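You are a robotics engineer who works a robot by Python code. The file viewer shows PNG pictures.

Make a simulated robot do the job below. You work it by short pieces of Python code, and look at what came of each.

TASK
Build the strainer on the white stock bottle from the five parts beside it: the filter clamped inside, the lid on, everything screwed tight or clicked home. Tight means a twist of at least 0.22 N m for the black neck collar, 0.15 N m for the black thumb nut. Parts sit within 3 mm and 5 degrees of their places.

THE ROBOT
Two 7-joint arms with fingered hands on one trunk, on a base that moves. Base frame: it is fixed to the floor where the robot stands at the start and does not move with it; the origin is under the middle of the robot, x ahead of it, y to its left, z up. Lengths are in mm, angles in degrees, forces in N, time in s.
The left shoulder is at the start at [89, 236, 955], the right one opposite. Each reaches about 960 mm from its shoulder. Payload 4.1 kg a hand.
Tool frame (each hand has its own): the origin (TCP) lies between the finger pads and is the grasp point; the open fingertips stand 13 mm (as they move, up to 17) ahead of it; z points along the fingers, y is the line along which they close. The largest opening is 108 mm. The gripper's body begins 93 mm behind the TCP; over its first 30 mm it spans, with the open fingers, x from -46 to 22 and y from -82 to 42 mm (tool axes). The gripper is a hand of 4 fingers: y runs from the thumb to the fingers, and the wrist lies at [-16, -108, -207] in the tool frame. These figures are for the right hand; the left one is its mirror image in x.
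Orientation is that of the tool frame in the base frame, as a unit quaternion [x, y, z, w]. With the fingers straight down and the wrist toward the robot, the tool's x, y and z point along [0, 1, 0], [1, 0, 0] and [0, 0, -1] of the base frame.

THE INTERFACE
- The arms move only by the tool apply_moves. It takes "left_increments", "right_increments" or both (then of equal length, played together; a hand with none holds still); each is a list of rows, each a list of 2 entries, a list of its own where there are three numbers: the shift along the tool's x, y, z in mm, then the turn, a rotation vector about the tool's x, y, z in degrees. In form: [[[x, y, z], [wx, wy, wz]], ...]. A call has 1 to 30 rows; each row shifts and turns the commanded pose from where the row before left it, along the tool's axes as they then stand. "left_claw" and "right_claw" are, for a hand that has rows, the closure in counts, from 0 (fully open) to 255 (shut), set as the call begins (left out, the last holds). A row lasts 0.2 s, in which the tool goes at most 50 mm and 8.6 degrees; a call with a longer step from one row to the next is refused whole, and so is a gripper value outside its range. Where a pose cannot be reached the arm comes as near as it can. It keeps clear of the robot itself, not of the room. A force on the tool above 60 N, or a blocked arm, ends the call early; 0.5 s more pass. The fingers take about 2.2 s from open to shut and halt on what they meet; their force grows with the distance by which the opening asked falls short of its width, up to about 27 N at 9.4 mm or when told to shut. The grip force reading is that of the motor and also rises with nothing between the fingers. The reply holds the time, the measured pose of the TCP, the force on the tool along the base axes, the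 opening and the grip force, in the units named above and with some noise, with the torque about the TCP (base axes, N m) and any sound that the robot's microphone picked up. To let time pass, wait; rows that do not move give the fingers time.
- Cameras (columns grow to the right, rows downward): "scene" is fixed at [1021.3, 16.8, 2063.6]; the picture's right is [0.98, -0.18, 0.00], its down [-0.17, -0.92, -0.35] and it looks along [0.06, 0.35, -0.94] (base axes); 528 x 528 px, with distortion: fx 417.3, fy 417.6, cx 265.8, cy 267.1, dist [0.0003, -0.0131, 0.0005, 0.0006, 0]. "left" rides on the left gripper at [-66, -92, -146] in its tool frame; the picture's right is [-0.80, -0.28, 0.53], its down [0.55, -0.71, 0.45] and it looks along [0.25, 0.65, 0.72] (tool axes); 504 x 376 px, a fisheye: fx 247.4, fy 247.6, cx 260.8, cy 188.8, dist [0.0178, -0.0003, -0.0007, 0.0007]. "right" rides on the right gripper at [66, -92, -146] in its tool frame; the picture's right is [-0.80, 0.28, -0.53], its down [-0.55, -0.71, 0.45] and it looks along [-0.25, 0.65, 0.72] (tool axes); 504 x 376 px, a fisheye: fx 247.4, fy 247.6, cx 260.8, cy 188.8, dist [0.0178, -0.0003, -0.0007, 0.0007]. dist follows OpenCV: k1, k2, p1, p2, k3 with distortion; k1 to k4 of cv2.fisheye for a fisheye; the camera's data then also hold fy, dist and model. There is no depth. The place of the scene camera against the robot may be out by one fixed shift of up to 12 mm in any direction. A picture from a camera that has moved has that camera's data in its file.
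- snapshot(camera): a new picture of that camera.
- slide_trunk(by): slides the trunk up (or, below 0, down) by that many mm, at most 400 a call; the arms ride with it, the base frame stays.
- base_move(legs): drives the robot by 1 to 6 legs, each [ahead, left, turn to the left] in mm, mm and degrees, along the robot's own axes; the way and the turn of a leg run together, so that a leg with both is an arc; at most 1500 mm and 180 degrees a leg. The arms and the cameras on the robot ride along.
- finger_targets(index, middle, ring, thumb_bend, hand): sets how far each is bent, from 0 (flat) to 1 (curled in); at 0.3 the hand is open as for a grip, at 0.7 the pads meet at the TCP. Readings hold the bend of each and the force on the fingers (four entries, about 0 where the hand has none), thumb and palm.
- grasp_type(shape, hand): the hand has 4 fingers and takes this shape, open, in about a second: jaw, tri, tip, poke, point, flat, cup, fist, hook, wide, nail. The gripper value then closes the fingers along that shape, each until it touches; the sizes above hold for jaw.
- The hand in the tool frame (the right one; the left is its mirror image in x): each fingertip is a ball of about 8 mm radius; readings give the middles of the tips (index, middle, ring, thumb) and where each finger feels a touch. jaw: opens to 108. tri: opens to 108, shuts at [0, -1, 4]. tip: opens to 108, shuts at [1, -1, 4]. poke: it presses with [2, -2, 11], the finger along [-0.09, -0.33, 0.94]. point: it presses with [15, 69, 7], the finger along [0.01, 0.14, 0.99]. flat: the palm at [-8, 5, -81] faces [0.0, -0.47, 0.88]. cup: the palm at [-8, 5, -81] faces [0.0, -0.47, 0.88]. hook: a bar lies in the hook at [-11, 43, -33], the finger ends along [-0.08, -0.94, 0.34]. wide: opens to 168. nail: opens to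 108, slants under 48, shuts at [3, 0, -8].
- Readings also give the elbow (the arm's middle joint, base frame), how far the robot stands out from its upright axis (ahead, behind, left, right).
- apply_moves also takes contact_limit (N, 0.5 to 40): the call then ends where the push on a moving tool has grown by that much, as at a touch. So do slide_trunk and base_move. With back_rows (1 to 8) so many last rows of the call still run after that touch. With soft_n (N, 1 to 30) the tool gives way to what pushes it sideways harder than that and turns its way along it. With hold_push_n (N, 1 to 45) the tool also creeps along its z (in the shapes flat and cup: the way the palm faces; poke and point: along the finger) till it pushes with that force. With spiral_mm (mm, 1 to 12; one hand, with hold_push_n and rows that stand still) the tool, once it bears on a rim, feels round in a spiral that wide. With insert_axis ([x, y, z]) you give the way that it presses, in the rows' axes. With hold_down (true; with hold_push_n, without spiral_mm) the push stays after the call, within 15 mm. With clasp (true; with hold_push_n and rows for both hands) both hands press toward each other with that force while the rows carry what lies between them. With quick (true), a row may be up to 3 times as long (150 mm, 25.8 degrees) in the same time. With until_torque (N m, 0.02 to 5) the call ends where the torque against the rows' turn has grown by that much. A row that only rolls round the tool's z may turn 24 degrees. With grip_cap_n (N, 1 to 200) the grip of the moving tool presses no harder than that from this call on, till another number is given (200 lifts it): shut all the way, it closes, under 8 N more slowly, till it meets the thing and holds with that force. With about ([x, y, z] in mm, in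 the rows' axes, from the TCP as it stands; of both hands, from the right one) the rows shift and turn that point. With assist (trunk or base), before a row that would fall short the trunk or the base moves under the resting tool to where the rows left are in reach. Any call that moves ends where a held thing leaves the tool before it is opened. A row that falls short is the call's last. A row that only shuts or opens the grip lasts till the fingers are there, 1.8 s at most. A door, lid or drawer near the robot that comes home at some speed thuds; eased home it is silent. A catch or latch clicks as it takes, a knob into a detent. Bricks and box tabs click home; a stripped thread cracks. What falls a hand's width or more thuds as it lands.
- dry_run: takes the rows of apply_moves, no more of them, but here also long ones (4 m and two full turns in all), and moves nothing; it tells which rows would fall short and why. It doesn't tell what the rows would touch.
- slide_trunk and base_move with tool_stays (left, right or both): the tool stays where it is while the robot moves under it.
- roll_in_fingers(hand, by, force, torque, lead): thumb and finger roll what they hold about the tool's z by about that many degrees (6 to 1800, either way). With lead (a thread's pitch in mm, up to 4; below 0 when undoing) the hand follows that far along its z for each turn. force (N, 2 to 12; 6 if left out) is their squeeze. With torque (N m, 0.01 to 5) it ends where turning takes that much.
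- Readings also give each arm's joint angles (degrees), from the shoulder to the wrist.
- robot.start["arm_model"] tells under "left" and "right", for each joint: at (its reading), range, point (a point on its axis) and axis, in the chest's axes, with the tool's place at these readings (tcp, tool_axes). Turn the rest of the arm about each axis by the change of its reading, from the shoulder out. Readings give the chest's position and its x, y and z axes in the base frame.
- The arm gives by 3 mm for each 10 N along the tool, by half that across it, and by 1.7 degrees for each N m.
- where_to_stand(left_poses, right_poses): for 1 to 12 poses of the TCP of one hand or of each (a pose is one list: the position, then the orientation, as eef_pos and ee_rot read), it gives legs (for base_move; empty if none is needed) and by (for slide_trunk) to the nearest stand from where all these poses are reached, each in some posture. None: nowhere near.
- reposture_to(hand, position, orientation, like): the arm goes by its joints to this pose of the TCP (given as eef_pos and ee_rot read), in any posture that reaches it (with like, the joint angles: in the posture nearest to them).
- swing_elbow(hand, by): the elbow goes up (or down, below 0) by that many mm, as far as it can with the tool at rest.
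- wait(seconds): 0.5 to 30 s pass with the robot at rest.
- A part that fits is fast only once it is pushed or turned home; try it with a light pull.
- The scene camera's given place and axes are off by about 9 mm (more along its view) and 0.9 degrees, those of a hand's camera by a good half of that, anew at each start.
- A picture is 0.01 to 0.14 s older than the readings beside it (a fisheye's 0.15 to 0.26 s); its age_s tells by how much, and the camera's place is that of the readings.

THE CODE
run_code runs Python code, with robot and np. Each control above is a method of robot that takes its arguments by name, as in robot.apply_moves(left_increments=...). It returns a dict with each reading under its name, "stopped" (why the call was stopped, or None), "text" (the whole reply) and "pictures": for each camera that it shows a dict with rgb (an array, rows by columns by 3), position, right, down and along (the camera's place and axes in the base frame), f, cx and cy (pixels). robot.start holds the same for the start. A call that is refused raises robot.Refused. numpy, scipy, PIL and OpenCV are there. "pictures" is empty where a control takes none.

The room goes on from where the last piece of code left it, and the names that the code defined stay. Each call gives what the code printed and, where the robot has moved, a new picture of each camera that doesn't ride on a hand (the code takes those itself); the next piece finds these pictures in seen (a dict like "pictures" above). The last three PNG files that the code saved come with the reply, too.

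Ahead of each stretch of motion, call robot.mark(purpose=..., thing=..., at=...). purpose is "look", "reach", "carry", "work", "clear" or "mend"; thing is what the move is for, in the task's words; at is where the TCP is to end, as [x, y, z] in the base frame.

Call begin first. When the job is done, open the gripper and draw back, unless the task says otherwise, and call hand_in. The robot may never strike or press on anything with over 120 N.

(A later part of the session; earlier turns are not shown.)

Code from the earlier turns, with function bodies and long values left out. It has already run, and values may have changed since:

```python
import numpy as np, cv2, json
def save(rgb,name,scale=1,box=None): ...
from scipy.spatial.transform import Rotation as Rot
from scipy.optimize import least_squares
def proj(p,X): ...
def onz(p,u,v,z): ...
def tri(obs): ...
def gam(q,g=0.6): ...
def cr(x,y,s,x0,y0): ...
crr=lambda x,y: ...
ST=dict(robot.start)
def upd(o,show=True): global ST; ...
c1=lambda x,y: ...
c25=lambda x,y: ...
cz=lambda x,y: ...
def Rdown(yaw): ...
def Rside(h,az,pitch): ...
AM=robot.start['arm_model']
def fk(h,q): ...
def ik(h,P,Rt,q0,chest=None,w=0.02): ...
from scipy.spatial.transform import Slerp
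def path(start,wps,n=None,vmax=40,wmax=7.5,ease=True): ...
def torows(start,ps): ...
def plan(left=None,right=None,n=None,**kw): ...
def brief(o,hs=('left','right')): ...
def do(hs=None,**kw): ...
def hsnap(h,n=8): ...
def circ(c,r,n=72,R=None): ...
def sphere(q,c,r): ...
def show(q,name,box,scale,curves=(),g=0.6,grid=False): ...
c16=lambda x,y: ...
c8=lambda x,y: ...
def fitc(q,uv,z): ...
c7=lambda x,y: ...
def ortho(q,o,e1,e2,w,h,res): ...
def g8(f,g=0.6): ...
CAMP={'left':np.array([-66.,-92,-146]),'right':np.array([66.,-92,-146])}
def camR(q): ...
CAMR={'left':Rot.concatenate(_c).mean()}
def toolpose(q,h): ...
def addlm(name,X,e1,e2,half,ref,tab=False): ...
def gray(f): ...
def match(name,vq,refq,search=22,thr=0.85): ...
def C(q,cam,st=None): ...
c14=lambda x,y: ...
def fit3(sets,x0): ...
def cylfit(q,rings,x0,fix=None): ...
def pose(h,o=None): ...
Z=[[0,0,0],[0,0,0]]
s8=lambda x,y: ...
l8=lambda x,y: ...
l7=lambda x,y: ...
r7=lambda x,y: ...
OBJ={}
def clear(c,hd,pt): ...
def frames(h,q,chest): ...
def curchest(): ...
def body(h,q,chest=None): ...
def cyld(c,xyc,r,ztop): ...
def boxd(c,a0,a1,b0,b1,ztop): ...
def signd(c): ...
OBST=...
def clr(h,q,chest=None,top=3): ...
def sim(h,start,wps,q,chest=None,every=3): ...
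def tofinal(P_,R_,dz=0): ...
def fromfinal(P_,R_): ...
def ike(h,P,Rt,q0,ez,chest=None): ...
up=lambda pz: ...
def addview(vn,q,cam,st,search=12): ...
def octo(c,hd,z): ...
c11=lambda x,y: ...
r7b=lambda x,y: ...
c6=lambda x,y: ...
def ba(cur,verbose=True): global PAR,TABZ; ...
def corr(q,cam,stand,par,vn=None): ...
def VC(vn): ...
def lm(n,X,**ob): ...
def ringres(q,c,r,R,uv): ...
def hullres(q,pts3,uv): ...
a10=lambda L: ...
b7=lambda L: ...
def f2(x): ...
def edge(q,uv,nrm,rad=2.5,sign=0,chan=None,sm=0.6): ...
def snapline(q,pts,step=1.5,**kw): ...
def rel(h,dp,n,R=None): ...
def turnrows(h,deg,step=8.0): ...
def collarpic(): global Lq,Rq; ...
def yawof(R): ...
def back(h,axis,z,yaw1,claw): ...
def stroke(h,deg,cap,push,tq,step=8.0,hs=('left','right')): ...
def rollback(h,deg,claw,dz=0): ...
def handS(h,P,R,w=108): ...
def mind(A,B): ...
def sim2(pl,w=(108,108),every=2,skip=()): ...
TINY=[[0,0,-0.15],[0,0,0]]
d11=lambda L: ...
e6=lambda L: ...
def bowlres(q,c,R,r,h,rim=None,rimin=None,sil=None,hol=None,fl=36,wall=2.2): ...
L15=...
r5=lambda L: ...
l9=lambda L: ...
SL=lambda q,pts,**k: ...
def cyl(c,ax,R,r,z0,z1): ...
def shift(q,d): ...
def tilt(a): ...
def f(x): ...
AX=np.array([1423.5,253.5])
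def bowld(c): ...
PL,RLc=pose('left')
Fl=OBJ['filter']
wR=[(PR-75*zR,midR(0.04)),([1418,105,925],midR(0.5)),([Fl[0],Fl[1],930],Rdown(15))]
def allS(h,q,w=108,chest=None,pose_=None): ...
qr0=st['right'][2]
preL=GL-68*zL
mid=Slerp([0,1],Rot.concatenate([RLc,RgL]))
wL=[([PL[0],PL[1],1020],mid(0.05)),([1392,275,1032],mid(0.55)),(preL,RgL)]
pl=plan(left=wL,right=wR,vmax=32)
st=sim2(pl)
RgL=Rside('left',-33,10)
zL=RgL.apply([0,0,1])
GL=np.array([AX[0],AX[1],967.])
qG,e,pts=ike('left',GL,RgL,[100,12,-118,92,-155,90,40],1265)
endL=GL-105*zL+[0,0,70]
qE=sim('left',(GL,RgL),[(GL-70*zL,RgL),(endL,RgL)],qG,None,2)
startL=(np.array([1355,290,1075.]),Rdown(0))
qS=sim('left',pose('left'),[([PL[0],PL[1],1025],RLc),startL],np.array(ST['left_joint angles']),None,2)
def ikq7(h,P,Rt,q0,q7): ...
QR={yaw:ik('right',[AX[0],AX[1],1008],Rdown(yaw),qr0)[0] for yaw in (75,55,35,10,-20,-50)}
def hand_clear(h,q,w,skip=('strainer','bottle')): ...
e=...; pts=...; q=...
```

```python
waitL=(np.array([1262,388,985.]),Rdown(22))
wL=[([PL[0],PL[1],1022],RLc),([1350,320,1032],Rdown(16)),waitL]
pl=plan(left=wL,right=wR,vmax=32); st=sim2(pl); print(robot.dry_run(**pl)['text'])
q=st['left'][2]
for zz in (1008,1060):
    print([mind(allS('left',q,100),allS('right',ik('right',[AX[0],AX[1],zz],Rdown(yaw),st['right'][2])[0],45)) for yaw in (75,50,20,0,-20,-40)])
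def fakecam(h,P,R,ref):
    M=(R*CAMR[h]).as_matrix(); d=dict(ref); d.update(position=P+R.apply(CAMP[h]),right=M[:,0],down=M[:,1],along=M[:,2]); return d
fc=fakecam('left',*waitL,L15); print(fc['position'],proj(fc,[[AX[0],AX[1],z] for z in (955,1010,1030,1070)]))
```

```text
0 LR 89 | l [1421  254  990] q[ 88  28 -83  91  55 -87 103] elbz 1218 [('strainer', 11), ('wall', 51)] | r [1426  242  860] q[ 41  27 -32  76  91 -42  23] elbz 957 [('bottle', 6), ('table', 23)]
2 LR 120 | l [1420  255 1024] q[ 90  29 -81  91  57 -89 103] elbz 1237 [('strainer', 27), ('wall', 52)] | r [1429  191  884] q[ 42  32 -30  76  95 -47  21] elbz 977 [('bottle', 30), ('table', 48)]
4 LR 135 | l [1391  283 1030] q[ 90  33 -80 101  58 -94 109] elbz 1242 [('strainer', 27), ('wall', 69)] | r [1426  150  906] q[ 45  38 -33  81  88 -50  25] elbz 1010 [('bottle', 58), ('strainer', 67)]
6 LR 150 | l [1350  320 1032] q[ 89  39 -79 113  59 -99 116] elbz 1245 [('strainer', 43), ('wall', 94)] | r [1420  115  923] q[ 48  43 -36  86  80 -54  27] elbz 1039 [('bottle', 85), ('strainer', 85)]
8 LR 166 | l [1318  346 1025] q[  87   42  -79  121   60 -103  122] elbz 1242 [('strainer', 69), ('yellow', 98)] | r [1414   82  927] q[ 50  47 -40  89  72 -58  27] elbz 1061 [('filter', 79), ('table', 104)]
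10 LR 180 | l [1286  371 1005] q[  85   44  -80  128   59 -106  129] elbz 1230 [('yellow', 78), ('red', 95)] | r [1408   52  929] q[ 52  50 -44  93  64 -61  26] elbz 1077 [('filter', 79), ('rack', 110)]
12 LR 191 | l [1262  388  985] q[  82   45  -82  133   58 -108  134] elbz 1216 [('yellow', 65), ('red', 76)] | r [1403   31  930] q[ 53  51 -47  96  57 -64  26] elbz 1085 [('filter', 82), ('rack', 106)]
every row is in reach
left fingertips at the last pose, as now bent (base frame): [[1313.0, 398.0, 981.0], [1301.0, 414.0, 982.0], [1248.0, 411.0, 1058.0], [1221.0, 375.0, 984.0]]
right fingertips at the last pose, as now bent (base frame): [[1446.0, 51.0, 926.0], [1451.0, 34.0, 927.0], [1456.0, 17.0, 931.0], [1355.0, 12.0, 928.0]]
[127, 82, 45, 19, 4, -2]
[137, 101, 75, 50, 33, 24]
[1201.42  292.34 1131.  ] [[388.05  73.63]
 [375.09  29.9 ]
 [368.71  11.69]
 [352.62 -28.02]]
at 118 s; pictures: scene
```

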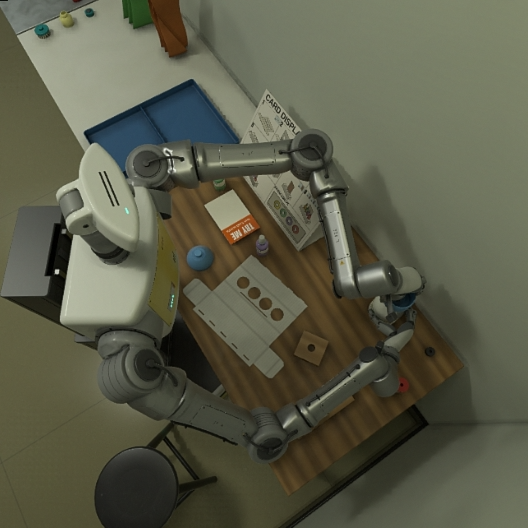

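```python
def obspose(cam,psi,up):
    d=np.r_[AX-np.array(cam[:2]),0]; d/=np.linalg.norm(d); axis=np.cross(d,[0,0,1]); R=Rot.from_rotvec(axis*np.radians(up))*Rdown(psi)
    return np.array(cam,float)-R.apply(CAMP['left']),R
for cam,psi,up_ in (([1190,340,1100],5,20),([1180,325,1095],8,22),([1190,350,1120],0,15)):
    waitL=obspose(cam,psi,up_); fc=fakecam('left',*waitL,L15); print(waitL[0],proj(fc,[[AX[0],AX[1],z] for z in (955,1010,1060)]).ravel())
    q=sim('left',pose('left'),[([PL[0],PL[1],1022],RLc),([1360,325,1040],Slerp([0,1],Rot.concatenate([RLc,waitL[1]]))(0.6)),waitL],np.array(ST['left_joint angles']),None,20)
    print(hand_clear('left',q,100),[mind(allS('left',q,100),allS('right',ik('right',[AX[0],AX[1],1008],Rdown(yaw),st['right'][2])[0],45)) for yaw in (75,50,20,0,-20,-40)])
```

```text
[1319.62  397.57  981.59] [381.88 132.69 368.3   87.51 351.15  41.24]
[1421  254  998] [ 89  28 -83  91  55 -87 103] e0 elb [1223  582 1223] [('strainer', 94), ('sign', 111), ('wall', 135)]
[1320  398  982] [ 75  52 -91 134  19 -94 122] e0 elb [1189  761 1188] [('sign', 66), ('wall', 99), ('purple', 147)]
[('sign', 66), ('yellow', 75), ('red', 81)] [95, 107, 100, 72, 55, 48]
[1310.44  388.91  980.83] [380.08 136.31 366.12  91.24 348.83  45.57]
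[1421  254  998] [ 89  28 -83  91  55 -87 103] e0 elb [1223  582 1223] [('strainer', 94), ('sign', 111), ('wall', 135)]
[1310  389  981] [  76   49  -93  135   19 -100  127] e0 elb [1197  740 1184] [('sign', 63), ('wall', 100), ('purple', 145)]
[('sign', 63), ('yellow', 75), ('red', 83)] [96, 107, 101, 75, 59, 52]
[1315.04  402.35  994.46] [371.29 125.91 356.82  84.73 339.01  41.86]
[1421  254  998] [ 89  28 -83  91  55 -87 103] e0 elb [1223  582 1223] [('strainer', 94), ('sign', 111), ('wall', 135)]
[1315  402  994] [ 76  56 -87 135  26 -90 115] e0 elb [1183  776 1205] [('sign', 78), ('wall', 100), ('purple', 172)]
[('sign', 78), ('yellow', 83), ('red', 90)] [93, 108, 98, 68, 51, 43]
at 118 s; pictures: none, as the robot has not moved
```

```python
waitL=obspose([1190,340,1100],5,20)
robot.mark(purpose='clear',thing='blue strainer bowl',at=[float(x) for x in waitL[0]])
o=do(hs=['left','right'],left_increments=[[[0,0,1.5],[0,0,0]],[[0,0,1.0],[0,0,0]],TINY],left_claw=0)
PL,RLc=pose('left'); PR,RRc=pose('right'); zR=RRc.apply([0,0,1]); midR=Slerp([0,1],Rot.concatenate([RRc,Rdown(30)]))
wL=[([PL[0],PL[1],1024],RLc),([1365,325,1040],Slerp([0,1],Rot.concatenate([RLc,waitL[1]]))(0.6)),waitL]
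wR=[(PR-75*zR,midR(0.04)),([1418,105,925],midR(0.5)),([Fl[0],Fl[1],925],Rdown(30))]
pr=plan(right=wR,vmax=32)['right_increments']; pr=[TINY]*3+pr
pl={'left_increments':plan(left=wL,n=len(pr))['left_increments'],'right_increments':pr}
st=sim2(pl,every=3); d=robot.dry_run(**pl); print(d['text'][:200])
if 'every row is in reach' in d['text'] and o['left_width']>95:
    robot.mark(purpose='reach',thing='filter',at=[float(Fl[0]),float(Fl[1]),843.])
    o=do(**pl,right_claw=0)
    L20=hsnap('left',12); R20=hsnap('right',12); save(gam(L20),'l.png',2.5); save(gam(R20),'r.png',2.5)
```

```text
t 119.2 stopped: None
left [1420.2  254.4  975.9] yaw 9.8 z [0.001, 0.002, -1.0] F [0.6, 0.1, 0.4] T [-0.01, -0.01, 0.0] w 101.4 grip 0.1 ff [0.1, 0.0, 0.1, 0.0, 0.1, 0.0]
   q [87.1, 27.4, -83.9, 90.9, 53.3, -86.7, 104.5] elbow [1220.6, 582.2, 1212.4] tips [[-9.4, 57.8, 5.0], [8.6, 57.1, 5.0], [27.1, -6.2, -67.5], [7.1, -56.1, 2.9]]
right [1422.7  254.9  853.7] yaw 4.4 z [-0.07, 0.904, -0.421] F [0.4, -0.3, 1.0] T [-0.03, 0.04, 0.0] w 82.2 grip 13.6 ff [6.4, 4.0, 2.2, 0.1, 13.0, 0.0]
   q [40.0, 26.8, -32.8, 77.8, 89.8, -40.7, 24.5] elbow [991.3, -23.4, 951.6] tips [[8.6, 48.7, 4.5], [-8.4, 49.5, 4.7], [-27.0, 49.2, 1.2], [-6.1, -49.7, 2.9]]
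  > right_touch: [[8.9, 42.9, 4.2], [-9.4, 43.5, 3.4], [-26.7, 44.4, 0.7], [-5.8, -44.2, 2.4]]
  > left joints allow a turn about the tool's z of: [140.0, -70.0]
0 LR 81 | l [1420  254  986] q[ 88  28 -83  91  54 -87 104] elbz 1215 [('strainer', 9), ('bottle', 51)] | r [1423  256  855] q[ 41  26 -33  77  90 -41  24] elbz 952 [('bottle', 6), ('table', 18)]
3 LR 99 | l [1419  255 1026] q[ 90  30 -81  93  56 -89 103] elbz 1238 [('strainer', 29), ('wall', 53)] | r [1425  241  862] q[ 41  28 -32  77  91 -42  23] elbz 958 [('bottle', 6), ('table', 25)]
6 LR 158 | l [1389  293 1037] q[ 88  38 -82 108  49 -91 110] elbz 1240 [('strainer', 42), ('wall', 68)] | r [1428  167  898] q[ 45  35 -30  77  93 -50  19] elbz 996 [('bottle', 43), ('strainer', 60)]
9 LR 204 | l [1358  336 1039] q[ 85  45 -83 122  41 -94 116] elbz 1235 [('strainer', 62), ('wall', 82)] | r [1420  114  924] q[ 49  42 -35  81  87 -57  14] elbz 1042 [('strainer', 78), ('bottle', 81)]
12 LR 239 | l [1335  370 1016] q[ 81  50 -87 130  31 -94 119] elbz 1215 [('strainer', 78), ('sign', 86)] | r [1411   66  925] q[ 52  47 -40  86  78 -61   8] elbz 1070 [('filter', 70), ('table', 107)]
15 LR 267 | l [1320  398  982] q[ 75  53 -91 134  19 -94 122] elbz 1188 [('sign', 67), ('yellow', 76)] | r [1403   30  925] q[ 53  50 -44  91  69 -62   4] elbz 1086 [('filter', 78), ('rack', 108)]
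every row is in reach
left fingertips at the last pose, as now bent (base frame): [[1378.0, 394.0, 997.0], [1378.0, 411.0, 994.0], [1293.0, 430.0, 1036.0], [1263.0, 397.0, 960.0]]
right fingertips at 
t 123.0 stopped: None
left [1319.5  397.7  981.8] yaw 6.8 z [0.322, -0.12, -0.939] F [0.5, 0.0, 0.8] T [-0.01, -0.01, -0.02] w 106.8 grip 0.1 ff [0.0, 0.0, 0.0, 0.1, 0.1, 0.1]
   q [76.0, 52.2, -91.6, 134.4, 19.8, -94.7, 123.2] elbow [1187.0, 761.3, 1193.9] tips [[-9.3, 59.6, 3.6], [9.1, 62.6, 3.4], [27.3, -8.0, -60.2], [6.7, -61.2, 1.9]]
right [1400.3   27.6  924. ] yaw 30.0 z [-0.001, -0.002, -1.0] F [-0.7, -0.6, -0.6] T [0.01, 0.01, -0.01] w 104.1 grip 0.1 ff [0.1, 0.0, 0.0, 0.0, 0.1, 0.1]
   q [52.4, 51.1, -43.7, 92.1, 69.0, -62.4, 3.7] elbow [987.5, -141.0, 1090.3] tips [[8.8, 60.5, 3.7], [-10.1, 60.6, 3.2], [-28.1, 62.2, 1.1], [-6.8, -61.2, 1.8]]
  > left joints allow a turn about the tool's z of: [360.0, -50.0]
  > right joints allow a turn about the tool's z of: [170.0, -70.0]
at 123 s; pictures: scene, l.png, r.png
```

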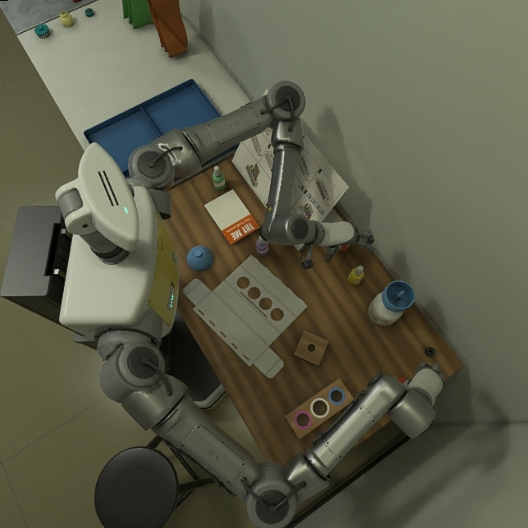

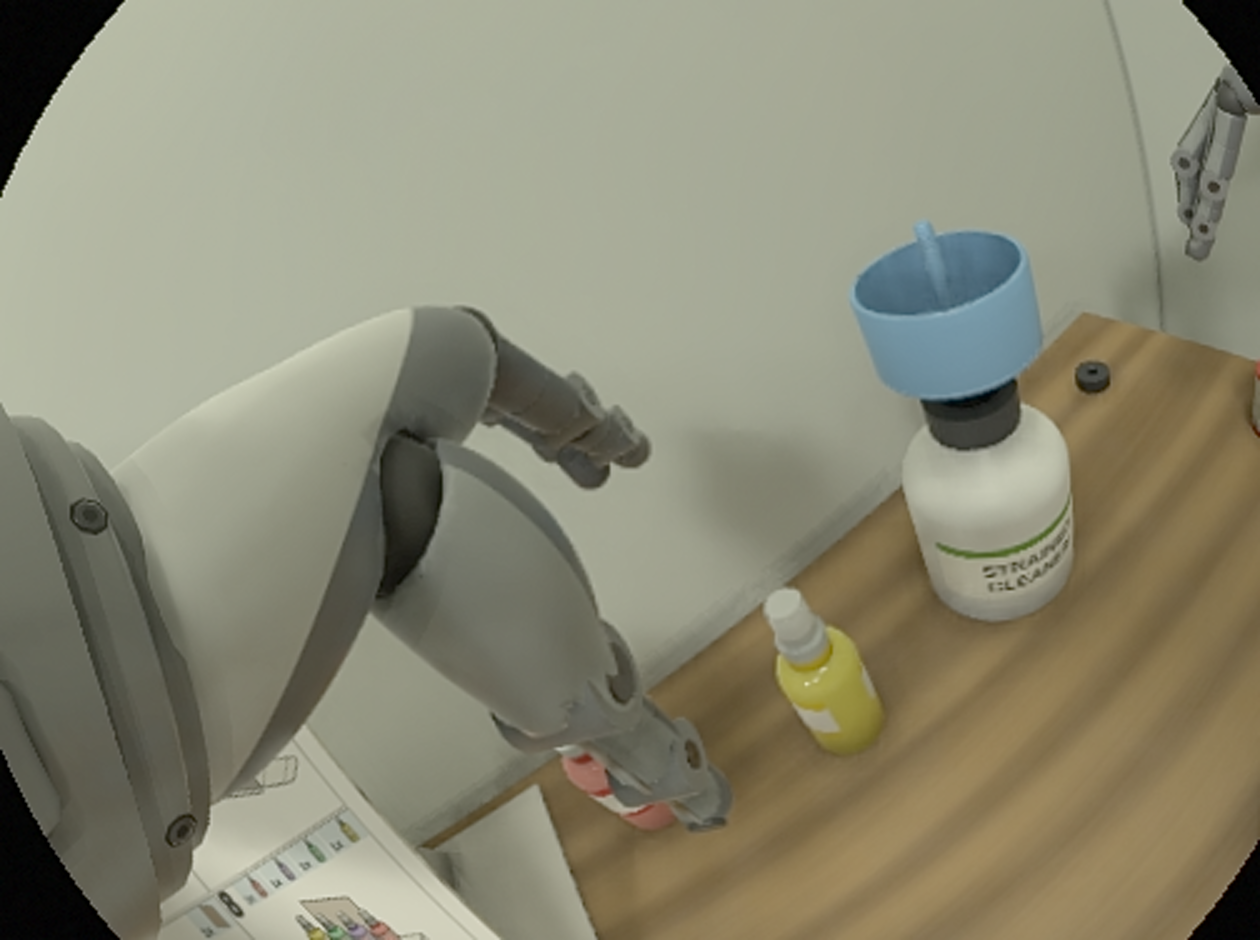

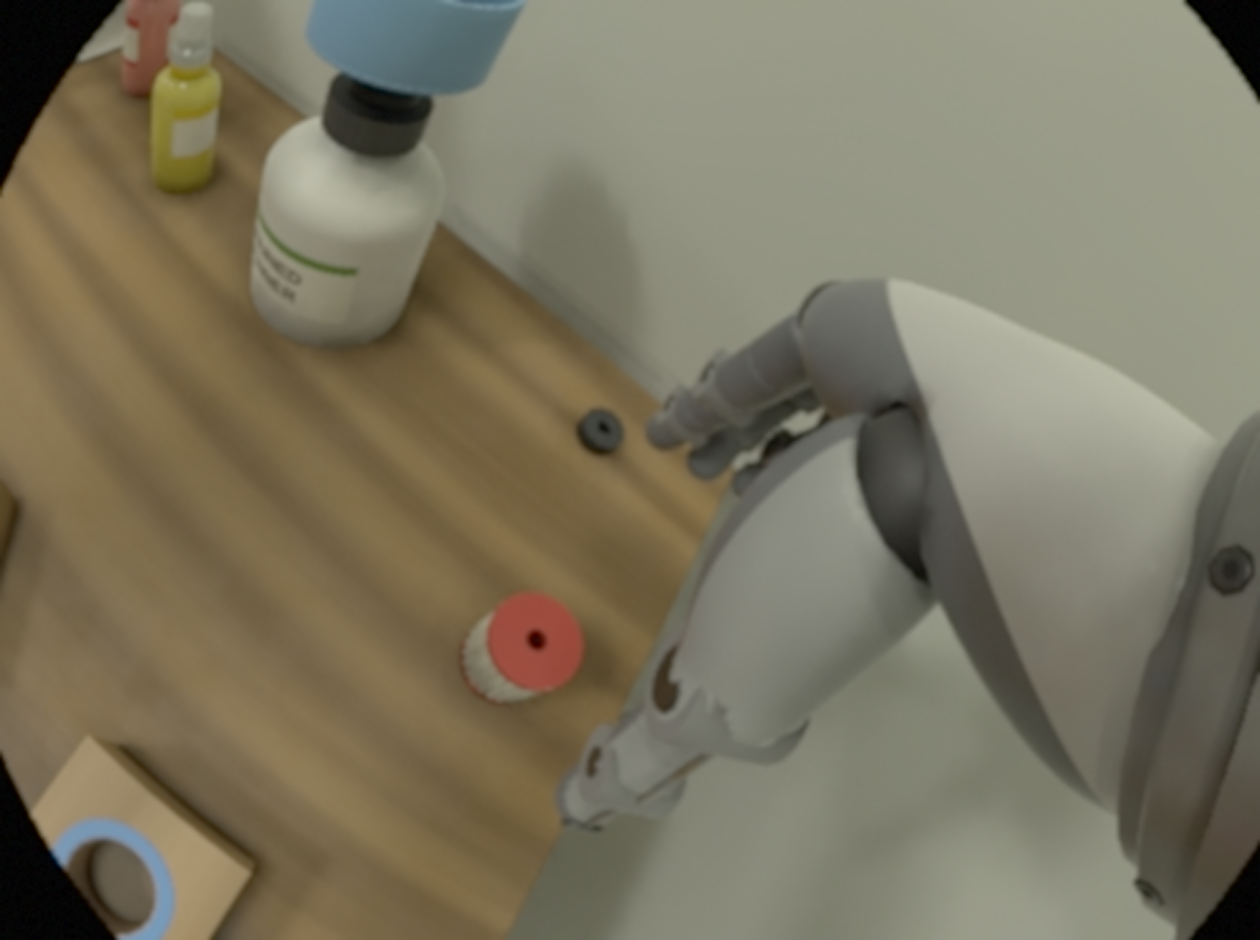

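```python
L20c=C(L20,'left'); R20c=C(R20,'right')
Fl=OBJ['filter']; Nt=OBJ['nut']
show(R20c,'r.png',(175,150,265,290),8,[circ(Fl,21),circ([Fl[0],Fl[1],802],21),circ(Nt,15),circ([Nt[0],Nt[1],802],15)],g=0.6)
show(L20c,'l.png',(335,80,455,190),9,[circ([AX[0],AX[1],989],39.3),circ([AX[0],AX[1],951],39.3),circ([AX[0],AX[1],1011],4.2),circ(Nt,15),circ([Nt[0],Nt[1],802],15)],g=0.6)
print(pose('right')[0])
```

```text
[1399.92   28.31  924.51]
at 123 s; pictures: r.png, l.png
```

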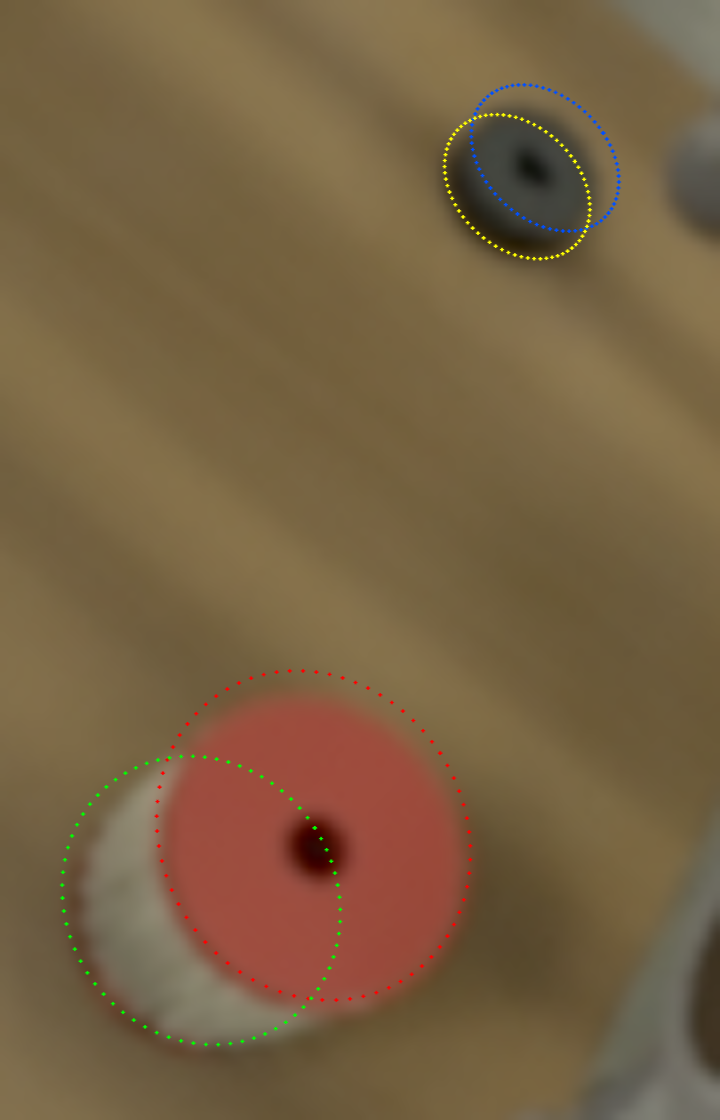

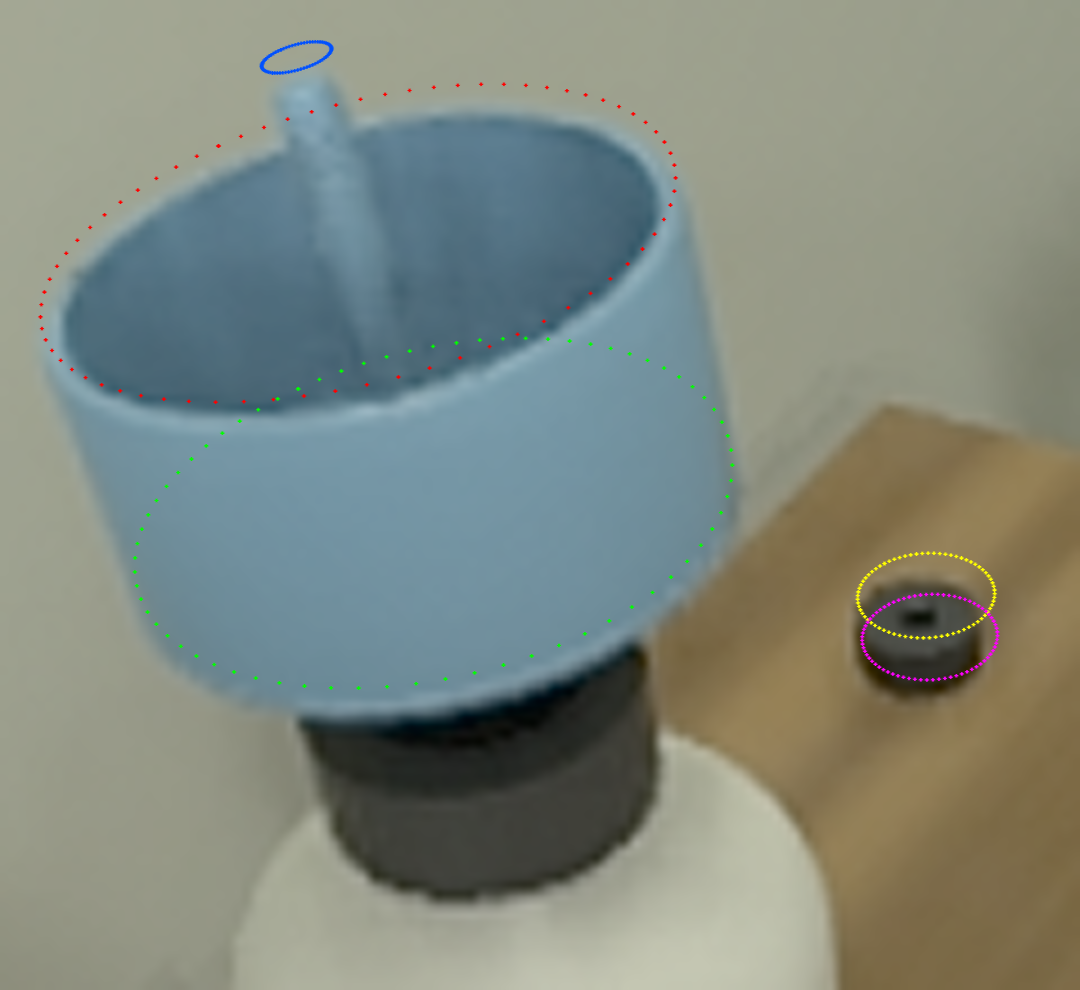

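```python
r8=lambda L:[cr(x,y,8,175,150) for x,y in L]
RED=[1,-1,0]
ftop=SL(R20c,r8([(185,750),(240,705),(305,692),(380,715),(440,775),(466,860),(450,940),(400,995),(330,1010),(255,990),(195,935),(165,860),(168,790)]),rad=1.5,chan=RED)
for z in (840,843,846): print(z,fitc(R20c,ftop,z),onz(R20c,*r8([(317,848)])[0],z))
print(tri([(R20c,*r8([(317,848)])[0]),(VC('R6'),*c25(1047,853)),(VC('S0'),*s8(973,837))]))
print('nut',tri([(R20c,*r8([(532,168)])[0]),(VC('L6'),*c6(220,482)),(VC('S0'),*s8(1204,570))]))
fc_=fitc(R20c,ftop,843)[0]
o=upd(robot.grasp_type(shape='tri',hand='right'),False)
o=do(**plan(right=[([fc_[0],fc_[1],885],Rdown(30)),([fc_[0],fc_[1],846],Rdown(30))],vmax=16),right_claw=105)
R21=hsnap('right',12); R21c=C(R21,'right'); print(pose('right')[0])
show(R21c,'r.png',(165,160,305,320),7,[circ([fc_[0],fc_[1],843],20),circ([fc_[0],fc_[1],802],20)],g=0.6)
```

```text
840 (array([1403.45,   28.86]), np.float64(41.0), 0.2) [1403.75   29.03  840.  ]
843 (array([1401.99,   28.94]), np.float64(40.4), 0.2) [1402.29   29.11  843.  ]
846 (array([1400.53,   29.03]), np.float64(39.9), 0.19) [1400.83   29.2   846.  ]
(array([1403.04,   30.62,  842.02]), [1.6, 0.9, 0.7])
nut (array([1527.82,  108.15,  806.83]), [0.8, 1.1, 0.8])
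t 125.8 stopped: None
right [1403.8   29.   846.6] yaw 29.9 z [-0.003, -0.001, -1.0] F [-0.2, 0.6, 0.5] T [0.02, 0.01, 0.0] w 63.0 grip 0.0 ff [0.0, 0.0, 0.0, 0.0, 0.1, 0.0]
   q [48.0, 47.0, -45.9, 86.8, 65.2, -56.4, 0.5] elbow [982.4, -120.7, 1048.1] tips [[8.7, 39.1, 3.9], [-8.6, 39.5, 4.2], [-27.2, -8.2, -59.9], [-3.9, -39.2, 2.3]]
  > right joints allow a turn about the tool's z of: [160.0, -60.0]
[1404.07   29.03  847.32]
at 126 s; pictures: scene, r.png
```

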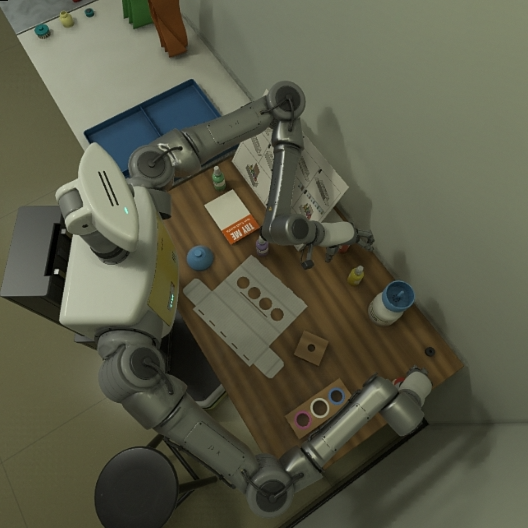

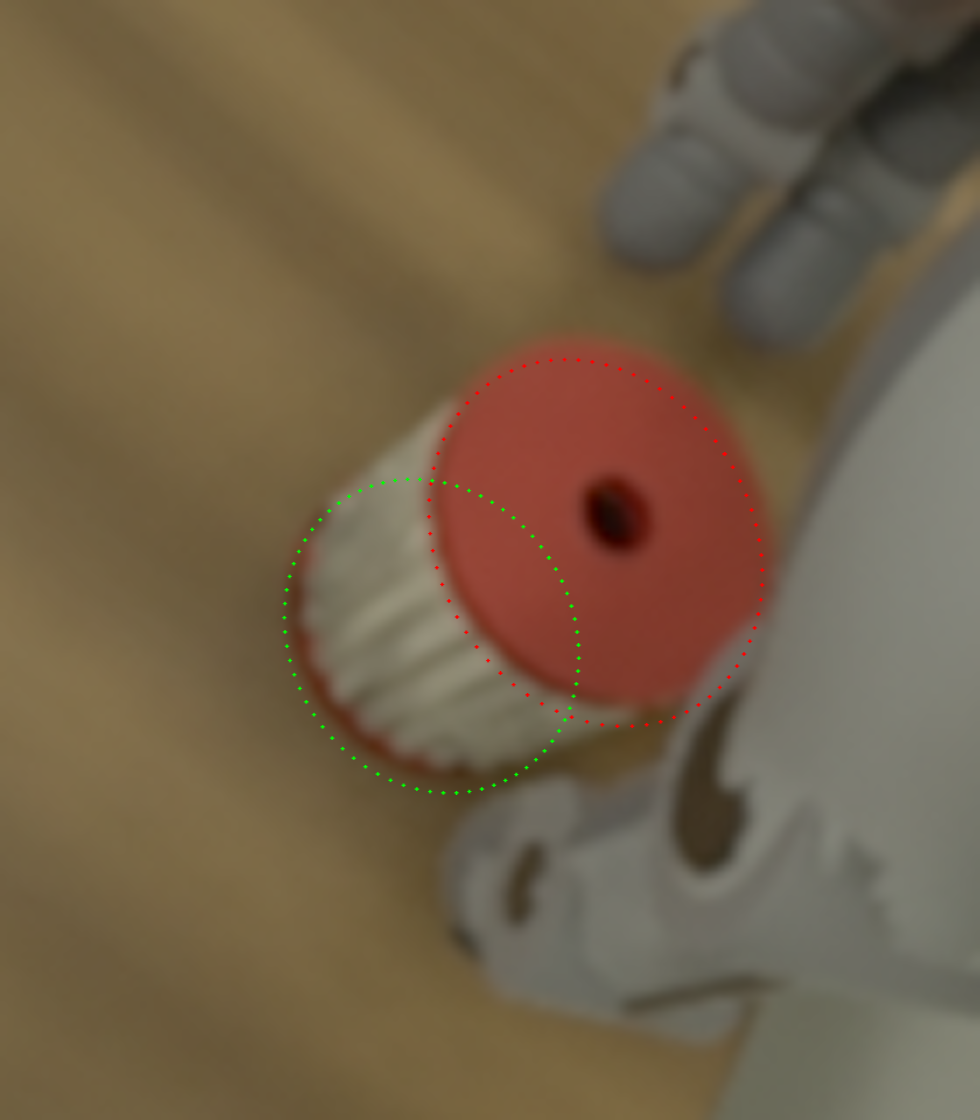

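```python
r7c=lambda L:[cr(x,y,7,165,160) for x,y in L]
ft21=np.vstack([SL(R21c,r7c([(465,390),(510,350),(570,333),(650,348),(715,395),(760,470),(776,540)]),rad=1.5,chan=RED)])
ft21b=SL(R21c,r7c([(436,470),(440,540),(480,625),(550,688),(620,707),(680,698)]),rad=1.5,chan=RED)
h21=r7c([(616,513)])[0]; P21,R21_=pose('right')
print(tri([(R20c,*r8([(317,848)])[0]),(R21c,*h21)]))
for z in (840,843,846,849): 
    X=onz(R21c,*h21,z); d=[np.linalg.norm(onz(R21c,*u,z)-X) for u in ft21]; print(z,X,R21_.inv().apply(X-P21),'far-edge radius',np.round(np.mean(d),2),np.round(np.std(d),2),'R20',np.round(np.mean([np.linalg.norm(onz(R20c,*u,z)-onz(R20c,*r8([(317,848)])[0],z)) for u in ftop[:25]]),2))
```

```text
(array([1396.9 ,   30.08,  854.13]), [0.7, 0.7])
840 [1407.24   30.19  840.  ] [-0.58  3.35  7.31] far-edge radius 20.32 0.12 R20 20.11
843 [1405.05   30.31  843.  ] [0.61 1.5  4.31] far-edge radius 19.92 0.12 R20 19.85
846 [1402.86   30.42  846.  ] [ 1.81 -0.35  1.32] far-edge radius 19.51 0.12 R20 19.58
849 [1400.67   30.54  849.  ] [ 3.   -2.2  -1.68] far-edge radius 19.11 0.12 R20 19.32
at 126 s; pictures: none, as the robot has not moved
```

```python
o=do(right_increments=[[[0.6,0.3,3],[0,0,0]],[[0.4,0.2,2.5],[0,0,0]]])
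o=do(right_increments=[Z],right_claw=255,grip_cap_n=10)
R22=hsnap('right',12); R22c=C(R22,'right'); P22,R22_=pose('right'); print(P22)
c=P22+R22_.apply([0,0,-2.5])
show(R22c,'r.png',(165,160,305,320),7,[circ(c,19.8),circ(c-[0,0,40],19.8)],g=0.6)
```

```text
t 126.7 stopped: None
right [1403.5   32.1  840.8] yaw 30.0 z [-0.003, -0.001, -1.0] F [0.5, -0.4, -0.1] T [0.0, 0.01, 0.0] w 63.0 grip 0.1 ff [0.1, 0.0, 0.1, 0.0, 0.0, 0.1]
   q [47.7, 46.5, -46.1, 86.5, 64.7, -55.9, 0.4] elbow [982.8, -121.7, 1048.1] tips [[8.7, 39.1, 3.9], [-8.6, 39.5, 4.2], [-27.2, -8.2, -59.9], [-3.9, -39.2, 2.3]]
  > right joints allow a turn about the tool's z of: [160.0, -60.0]
t 128.4 stopped: None
right [1403.5   32.   841. ] yaw 30.0 z [-0.003, -0.001, -1.0] F [0.7, 0.1, -0.1] T [0.0, 0.0, 0.01] w 33.5 grip 9.9 ff [2.8, 2.8, 0.0, 0.0, 6.0, 0.1]
   q [47.7, 46.5, -46.1, 86.5, 64.7, -55.9, 0.5] elbow [982.8, -121.7, 1048.1] tips [[9.0, 23.0, 4.4], [-10.4, 24.1, 4.7], [-27.4, -8.0, -63.0], [-2.1, -26.1, 2.7]]
  > left_mean force: [0.09, -0.02, 0.08]
  > right_mean force: [-0.04, -0.13, 0.02]
  > right_touch: [[7.6, 18.0, 4.7], [-7.8, 17.8, 4.3], -, [-1.0, -20.3, 2.9]]
  > right joints allow a turn about the tool's z of: [160.0, -60.0]
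[1404.63   30.82  841.14]
at 128 s; pictures: scene, r.png
```

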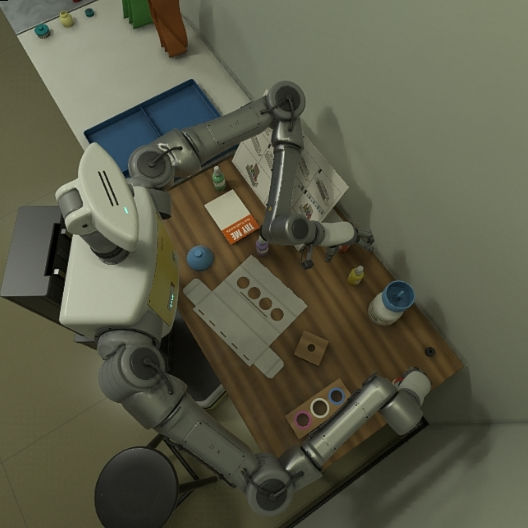

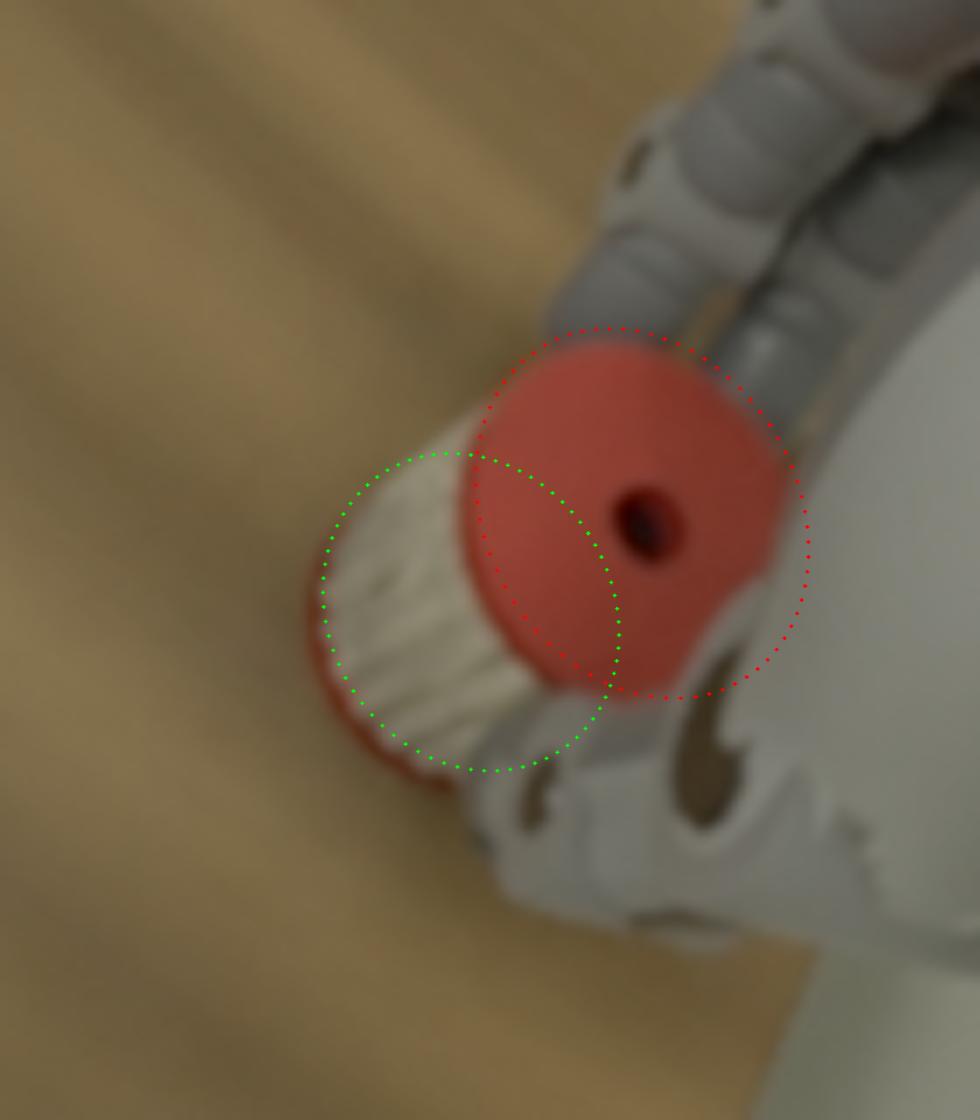

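```python
wp=[([P22[0],P22[1]+3,900],Rdown(32)),([1412,120,1040],Rdown(50)),([1420,200,1080],Rdown(64)),([AX[0],AX[1],1082],Rdown(70))]
pl=plan(right=wp,vmax=36); st=sim2(pl,w=(105,40),skip=('filter',),every=3); d=robot.dry_run(**pl); print(d['text'][:60])
if 'every row is in reach' in d['text']:
    robot.mark(purpose='carry',thing='filter',at=[float(AX[0]),float(AX[1]),997.])
    o=do(**pl)
    L23=hsnap('left',16); R23=hsnap('right',16); L23c=C(L23,'left'); R23c=C(R23,'right'); P23,R23_=pose('right'); print(P23)
    show(L23c,'l.png',(310,15,425,135),9,g=0.6); show(R23c,'r.png',(165,195,295,325),8,g=0.6)
```

```text
0 LR 275 | r [1405   31  858] q[ 49  47 -46  87  66 -57   0] elbz 1053 [('table', 44), ('rack', 102)]
3 LR 263 | r [1406   51  955] q[ 57  49 -43  90  76 -66  -5] elbz 1101 [('strainer', 118), ('bottle', 136)]
6 LR 235 | r [1412  115 1036] q[ 66  46 -42  88  84 -74 -10] elbz 1143 [('strainer', 73), ('bottle', 122)]
9 LR 159 | r [1420  203 1080] q[ 75  37 -43  80  90 -79 -21] elbz 1173 [('strainer', 56), ('wall', 89)]
11 LR 115 | r [1424  254 1082] q[ 78  32 -44  76  91 -80 -24] elbz 1179 [('strainer', 60), ('wall', 68)]
every row is in reach
right fingertips at the last pose, as 
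t 132.1 stopped: None
right [1421.6  253.  1081.9] yaw 70.1 z [0.006, 0.001, -1.0] F [0.4, 0.3, -0.8] T [0.01, 0.02, -0.01] w 31.7 grip 9.8 ff [5.1, 4.6, 0.1, 0.0, 9.2, 0.0]
   q [77.0, 32.6, -43.2, 78.6, 90.6, -79.6, -22.8] elbow [1108.0, -9.9, 1177.4] tips [[9.1, 21.1, 4.5], [-8.7, 23.3, 3.4], [-26.5, -4.7, -71.1], [-2.1, -26.1, 2.7]]
  > right_touch: [[8.1, 16.8, 3.6], [-7.8, 17.4, 4.0], -, [-0.7, -20.9, 3.2]]
  > right joints allow a turn about the tool's z of: [180.0, -40.0]
[1421.23  254.35 1082.54]
at 132 s; pictures: scene, l.png, r.png
```

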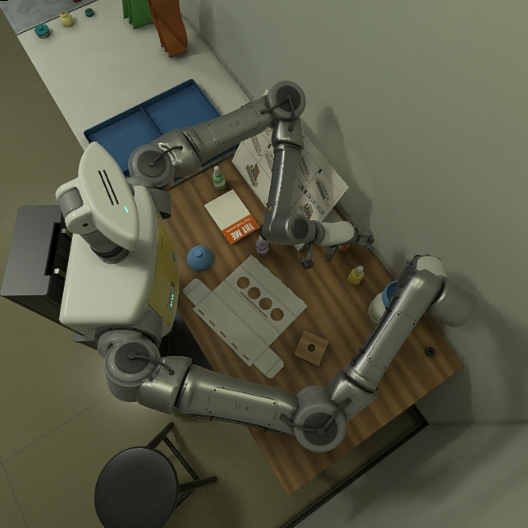

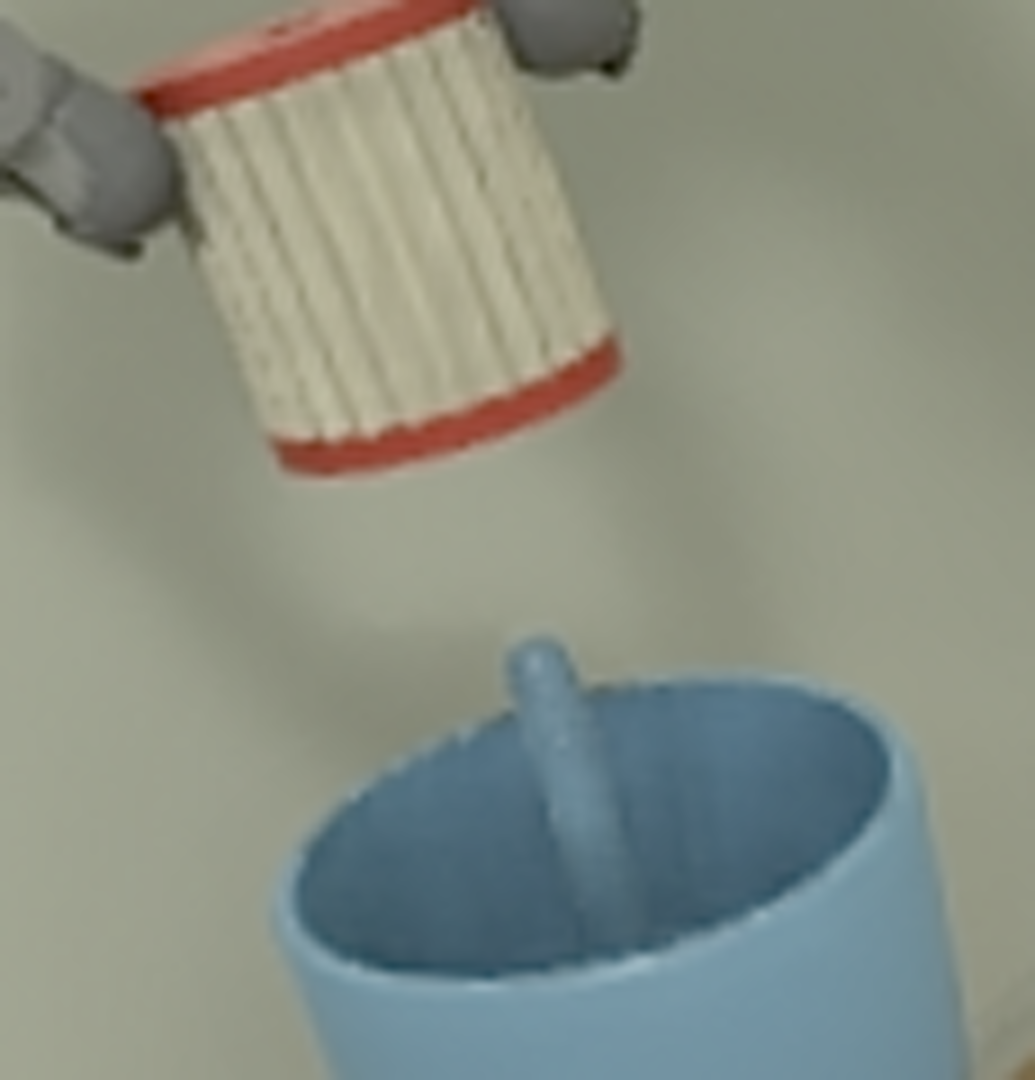

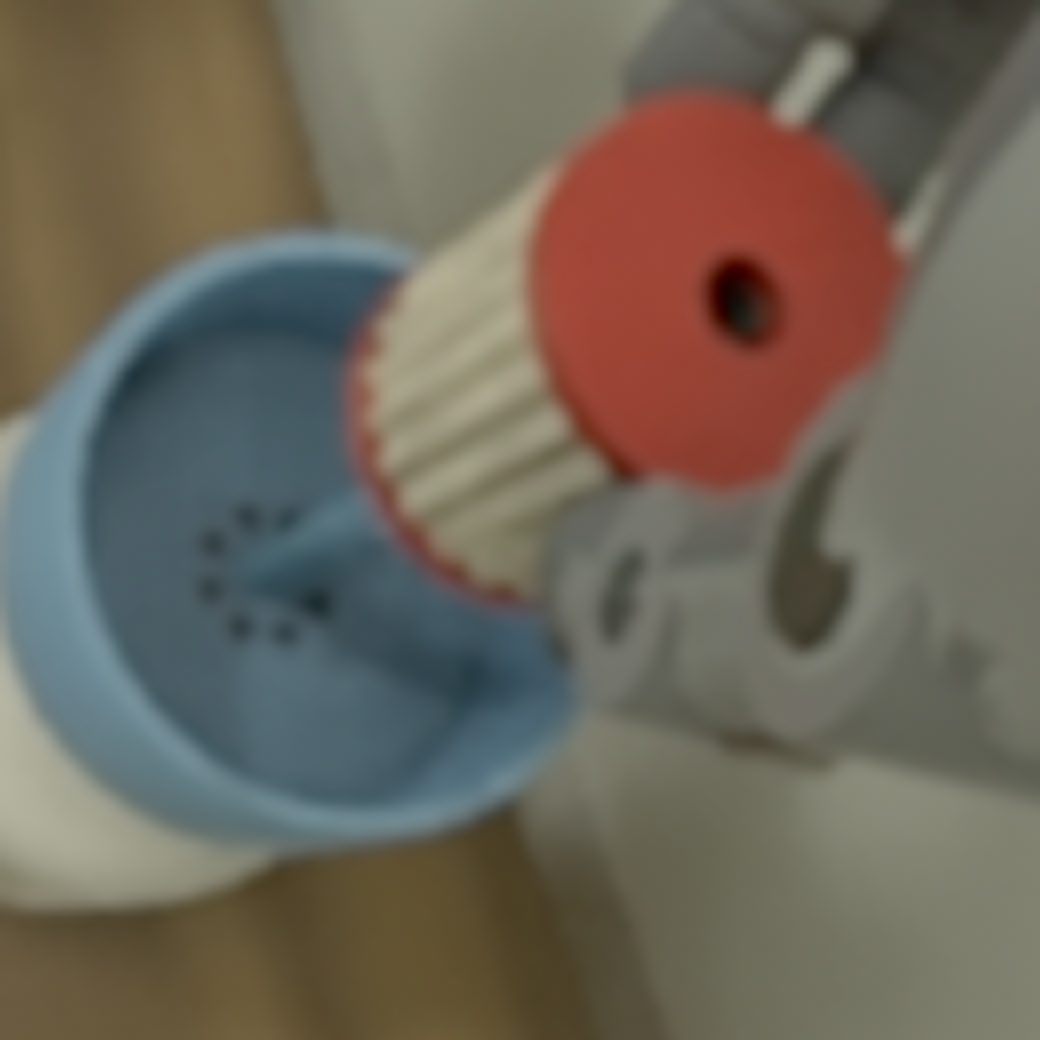

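```python
a9=lambda L:[cr(x,y,9,310,15) for x,y in L]; b8=lambda L:[cr(x,y,8,165,195) for x,y in L]
BLUE=[-1,0,1]
bL_in=SL(L23c,a9([(470,745),(380,795),(315,850),(293,900),(320,948),(400,975),(500,978),(620,955),(740,910),(840,850),(888,785),(875,730),(810,693),(720,682),(610,690)]),rad=1.3)
bL_s=np.vstack([SL(L23c,a9([(278,935),(330,1070)]),rad=1.5,chan=BLUE),SL(L23c,a9([(922,790),(968,1040)]),rad=1.5,chan=BLUE)])
sL=np.vstack([SL(L23c,a9([(508,680),(518,710)]),rad=1.2,chan=BLUE),SL(L23c,a9([(568,655),(578,680)]),rad=1.2,chan=BLUE)])
sLtop=a9([(538,634)])
fL_bot=SL(L23c,a9([(290,473),(350,474),(450,452),(550,415),(612,380)]),rad=1.3,chan=RED)
fL_side=np.vstack([SL(L23c,a9([(268,440),(277,462)]),rad=1.2,chan=RED,step=.7),SL(L23c,a9([(617,338),(624,358)]),rad=1.2,chan=RED,step=.7)])
fL_pl=np.vstack([SL(L23c,a9([(200,270),(260,425)]),rad=1.3,chan=[1,0,-1]),SL(L23c,a9([(525,95),(608,315)]),rad=1.3,chan=[1,0,-1])])
fL_topcap=SL(L23c,a9([(185,118),(280,88),(380,52),(465,15)]),rad=1.3,chan=RED)
bR_in=SL(R23c,b8([(380,272),(300,262),(220,278),(150,330),(100,410),(82,500),(100,610),(160,710),(250,783),(340,808),(430,800),(510,762)]),rad=1.5)
bR_s=np.vstack([SL(R23c,b8([(400,245),(320,230),(220,245),(130,300),(50,395)]),rad=1.5,chan=BLUE),SL(R23c,b8([(15,470),(3,560),(25,665),(90,765),(180,830),(260,845)]),rad=1.5,chan=BLUE),SL(R23c,b8([(300,847),(400,843),(490,808),(560,740)]),rad=1.5,chan=BLUE)])
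bR_h=b8([(250,519),(211,544),(210,589),(242,626),(285,633),(316,603),(289,518)])
fR_top=SL(R23c,b8([(565,155),(620,108),(690,88),(770,105),(840,155),(895,235)]),rad=1.5,chan=RED)
fR_cap=SL(R23c,b8([(535,215),(528,290),(555,380),(610,455)]),rad=1.5,chan=RED)
fR_bot=SL(R23c,b8([(365,320),(345,380),(350,450),(390,530),(450,588),(520,605)]),rad=1.5,chan=RED)
fR_h=b8([(742,301)])
def perturb(q,e):
    R=Rot.from_rotvec(np.radians(e[3:6]))*camR(q); M=R.as_matrix(); d=dict(q); d.update(position=q['position']+e[:3],right=M[:,0],down=M[:,1],along=M[:,2]); return d
def f(x):
    cb=x[:3]; Rb,axb=tilt(x[3:5]); ct=x[5:8]; R,ax=tilt(x[8:10]); r,h,rp,hs=x[10:14]; Lq=perturb(L23c,x[14:20])
    F=cyl(ct,ax,R,r,-h,0)
    return np.r_[bowlres(Lq,cb,Rb,39.25,37.7,None,bL_in,bL_s,None,34.3,2.67),bowlres(R23c,cb,Rb,39.25,37.7,None,bR_in,bR_s,bR_h,34.3,2.67),hullres(Lq,cyl(cb,axb,Rb,4.1,-20,hs),sL),hullres(Lq,cyl(cb,axb,Rb,3.2,-20,hs),sLtop),
      hullres(Lq,F,np.vstack([fL_bot,fL_side])),hullres(Lq,cyl(ct,ax,R,rp,-h,0),fL_pl),ringres(Lq,ct-3*ax,r,R,fL_topcap)*.5,
      hullres(R23c,F,np.vstack([fR_top,fR_bot])),ringres(R23c,ct-3*ax,r,R,fR_cap)*.5,2*(proj(R23c,ct)[0]-fR_h[0]),x[14:17]/3*.4,x[17:20]/.3*.4,x[3:5]/.3*.4,(r-19.75)/.3*.4]
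x0=np.r_[AX,989,0,0,P23+[0,0,2],0,0,19.75,42,19,21,np.zeros(6)]
s=least_squares(f,x0,x_scale='jac',loss='soft_l1',f_scale=.4); x=s.x; sd=np.sqrt(np.diag(np.linalg.pinv(s.jac.T@s.jac)))*0.4
for nm,sl in (('rim',slice(0,3)),('btilt',slice(3,5)),('ftop',slice(5,8)),('ftilt',slice(8,10)),('r,h,rp,hs',slice(10,14)),('dL',slice(14,20))): print(nm,x[sl],sd[sl])
R,ax=tilt(x[8:10]); Rb,axb=tilt(x[3:5]); fb=x[5:8]-x[11]*ax; stp=x[:3]+x[13]*axb; print('filter bottom',fb,'stud top',stp,np.std(s.fun),'in tool',R23_.inv().apply(fb-P23)); XF=x; eL=x[14:20]
rings=[circ(x[:3],39.25,R=Rb),circ(x[:3]-37.7*axb,39.25,R=Rb),circ(stp,4.1),circ(fb,x[10],R=R),circ(x[5:8],x[10],R=R),circ(x[:3]-34.3*axb,9,R=Rb)]
show(perturb(L23c,eL),'l.png',(310,15,425,135),7,rings,g=0.6); show(R23c,'r.png',(165,195,295,325),7,rings,g=0.6)
```

```text
rim [1421.67  253.68  991.87] [0.1  0.09 0.37]
btilt [0.07 0.07] [0.13 0.14]
ftop [1421.2   253.83 1085.46] [0.28 0.2  0.39]
ftilt [-0.18  1.73] [0.27 0.28]
r,h,rp,hs [20.21 42.61 19.51 21.81] [0.1  0.19 0.09 0.44]
dL [ 1.05 -0.35  2.31 -0.05 -0.03  0.01] [0.64 1.15 0.83 0.14 0.16 0.28]
filter bottom [1419.92  253.7  1042.88] stud top [1421.7   253.65 1013.68] 0.32349159673852323 in tool [ 1.24 -1.17 39.65]
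at 132 s; pictures: l.png, r.png
```

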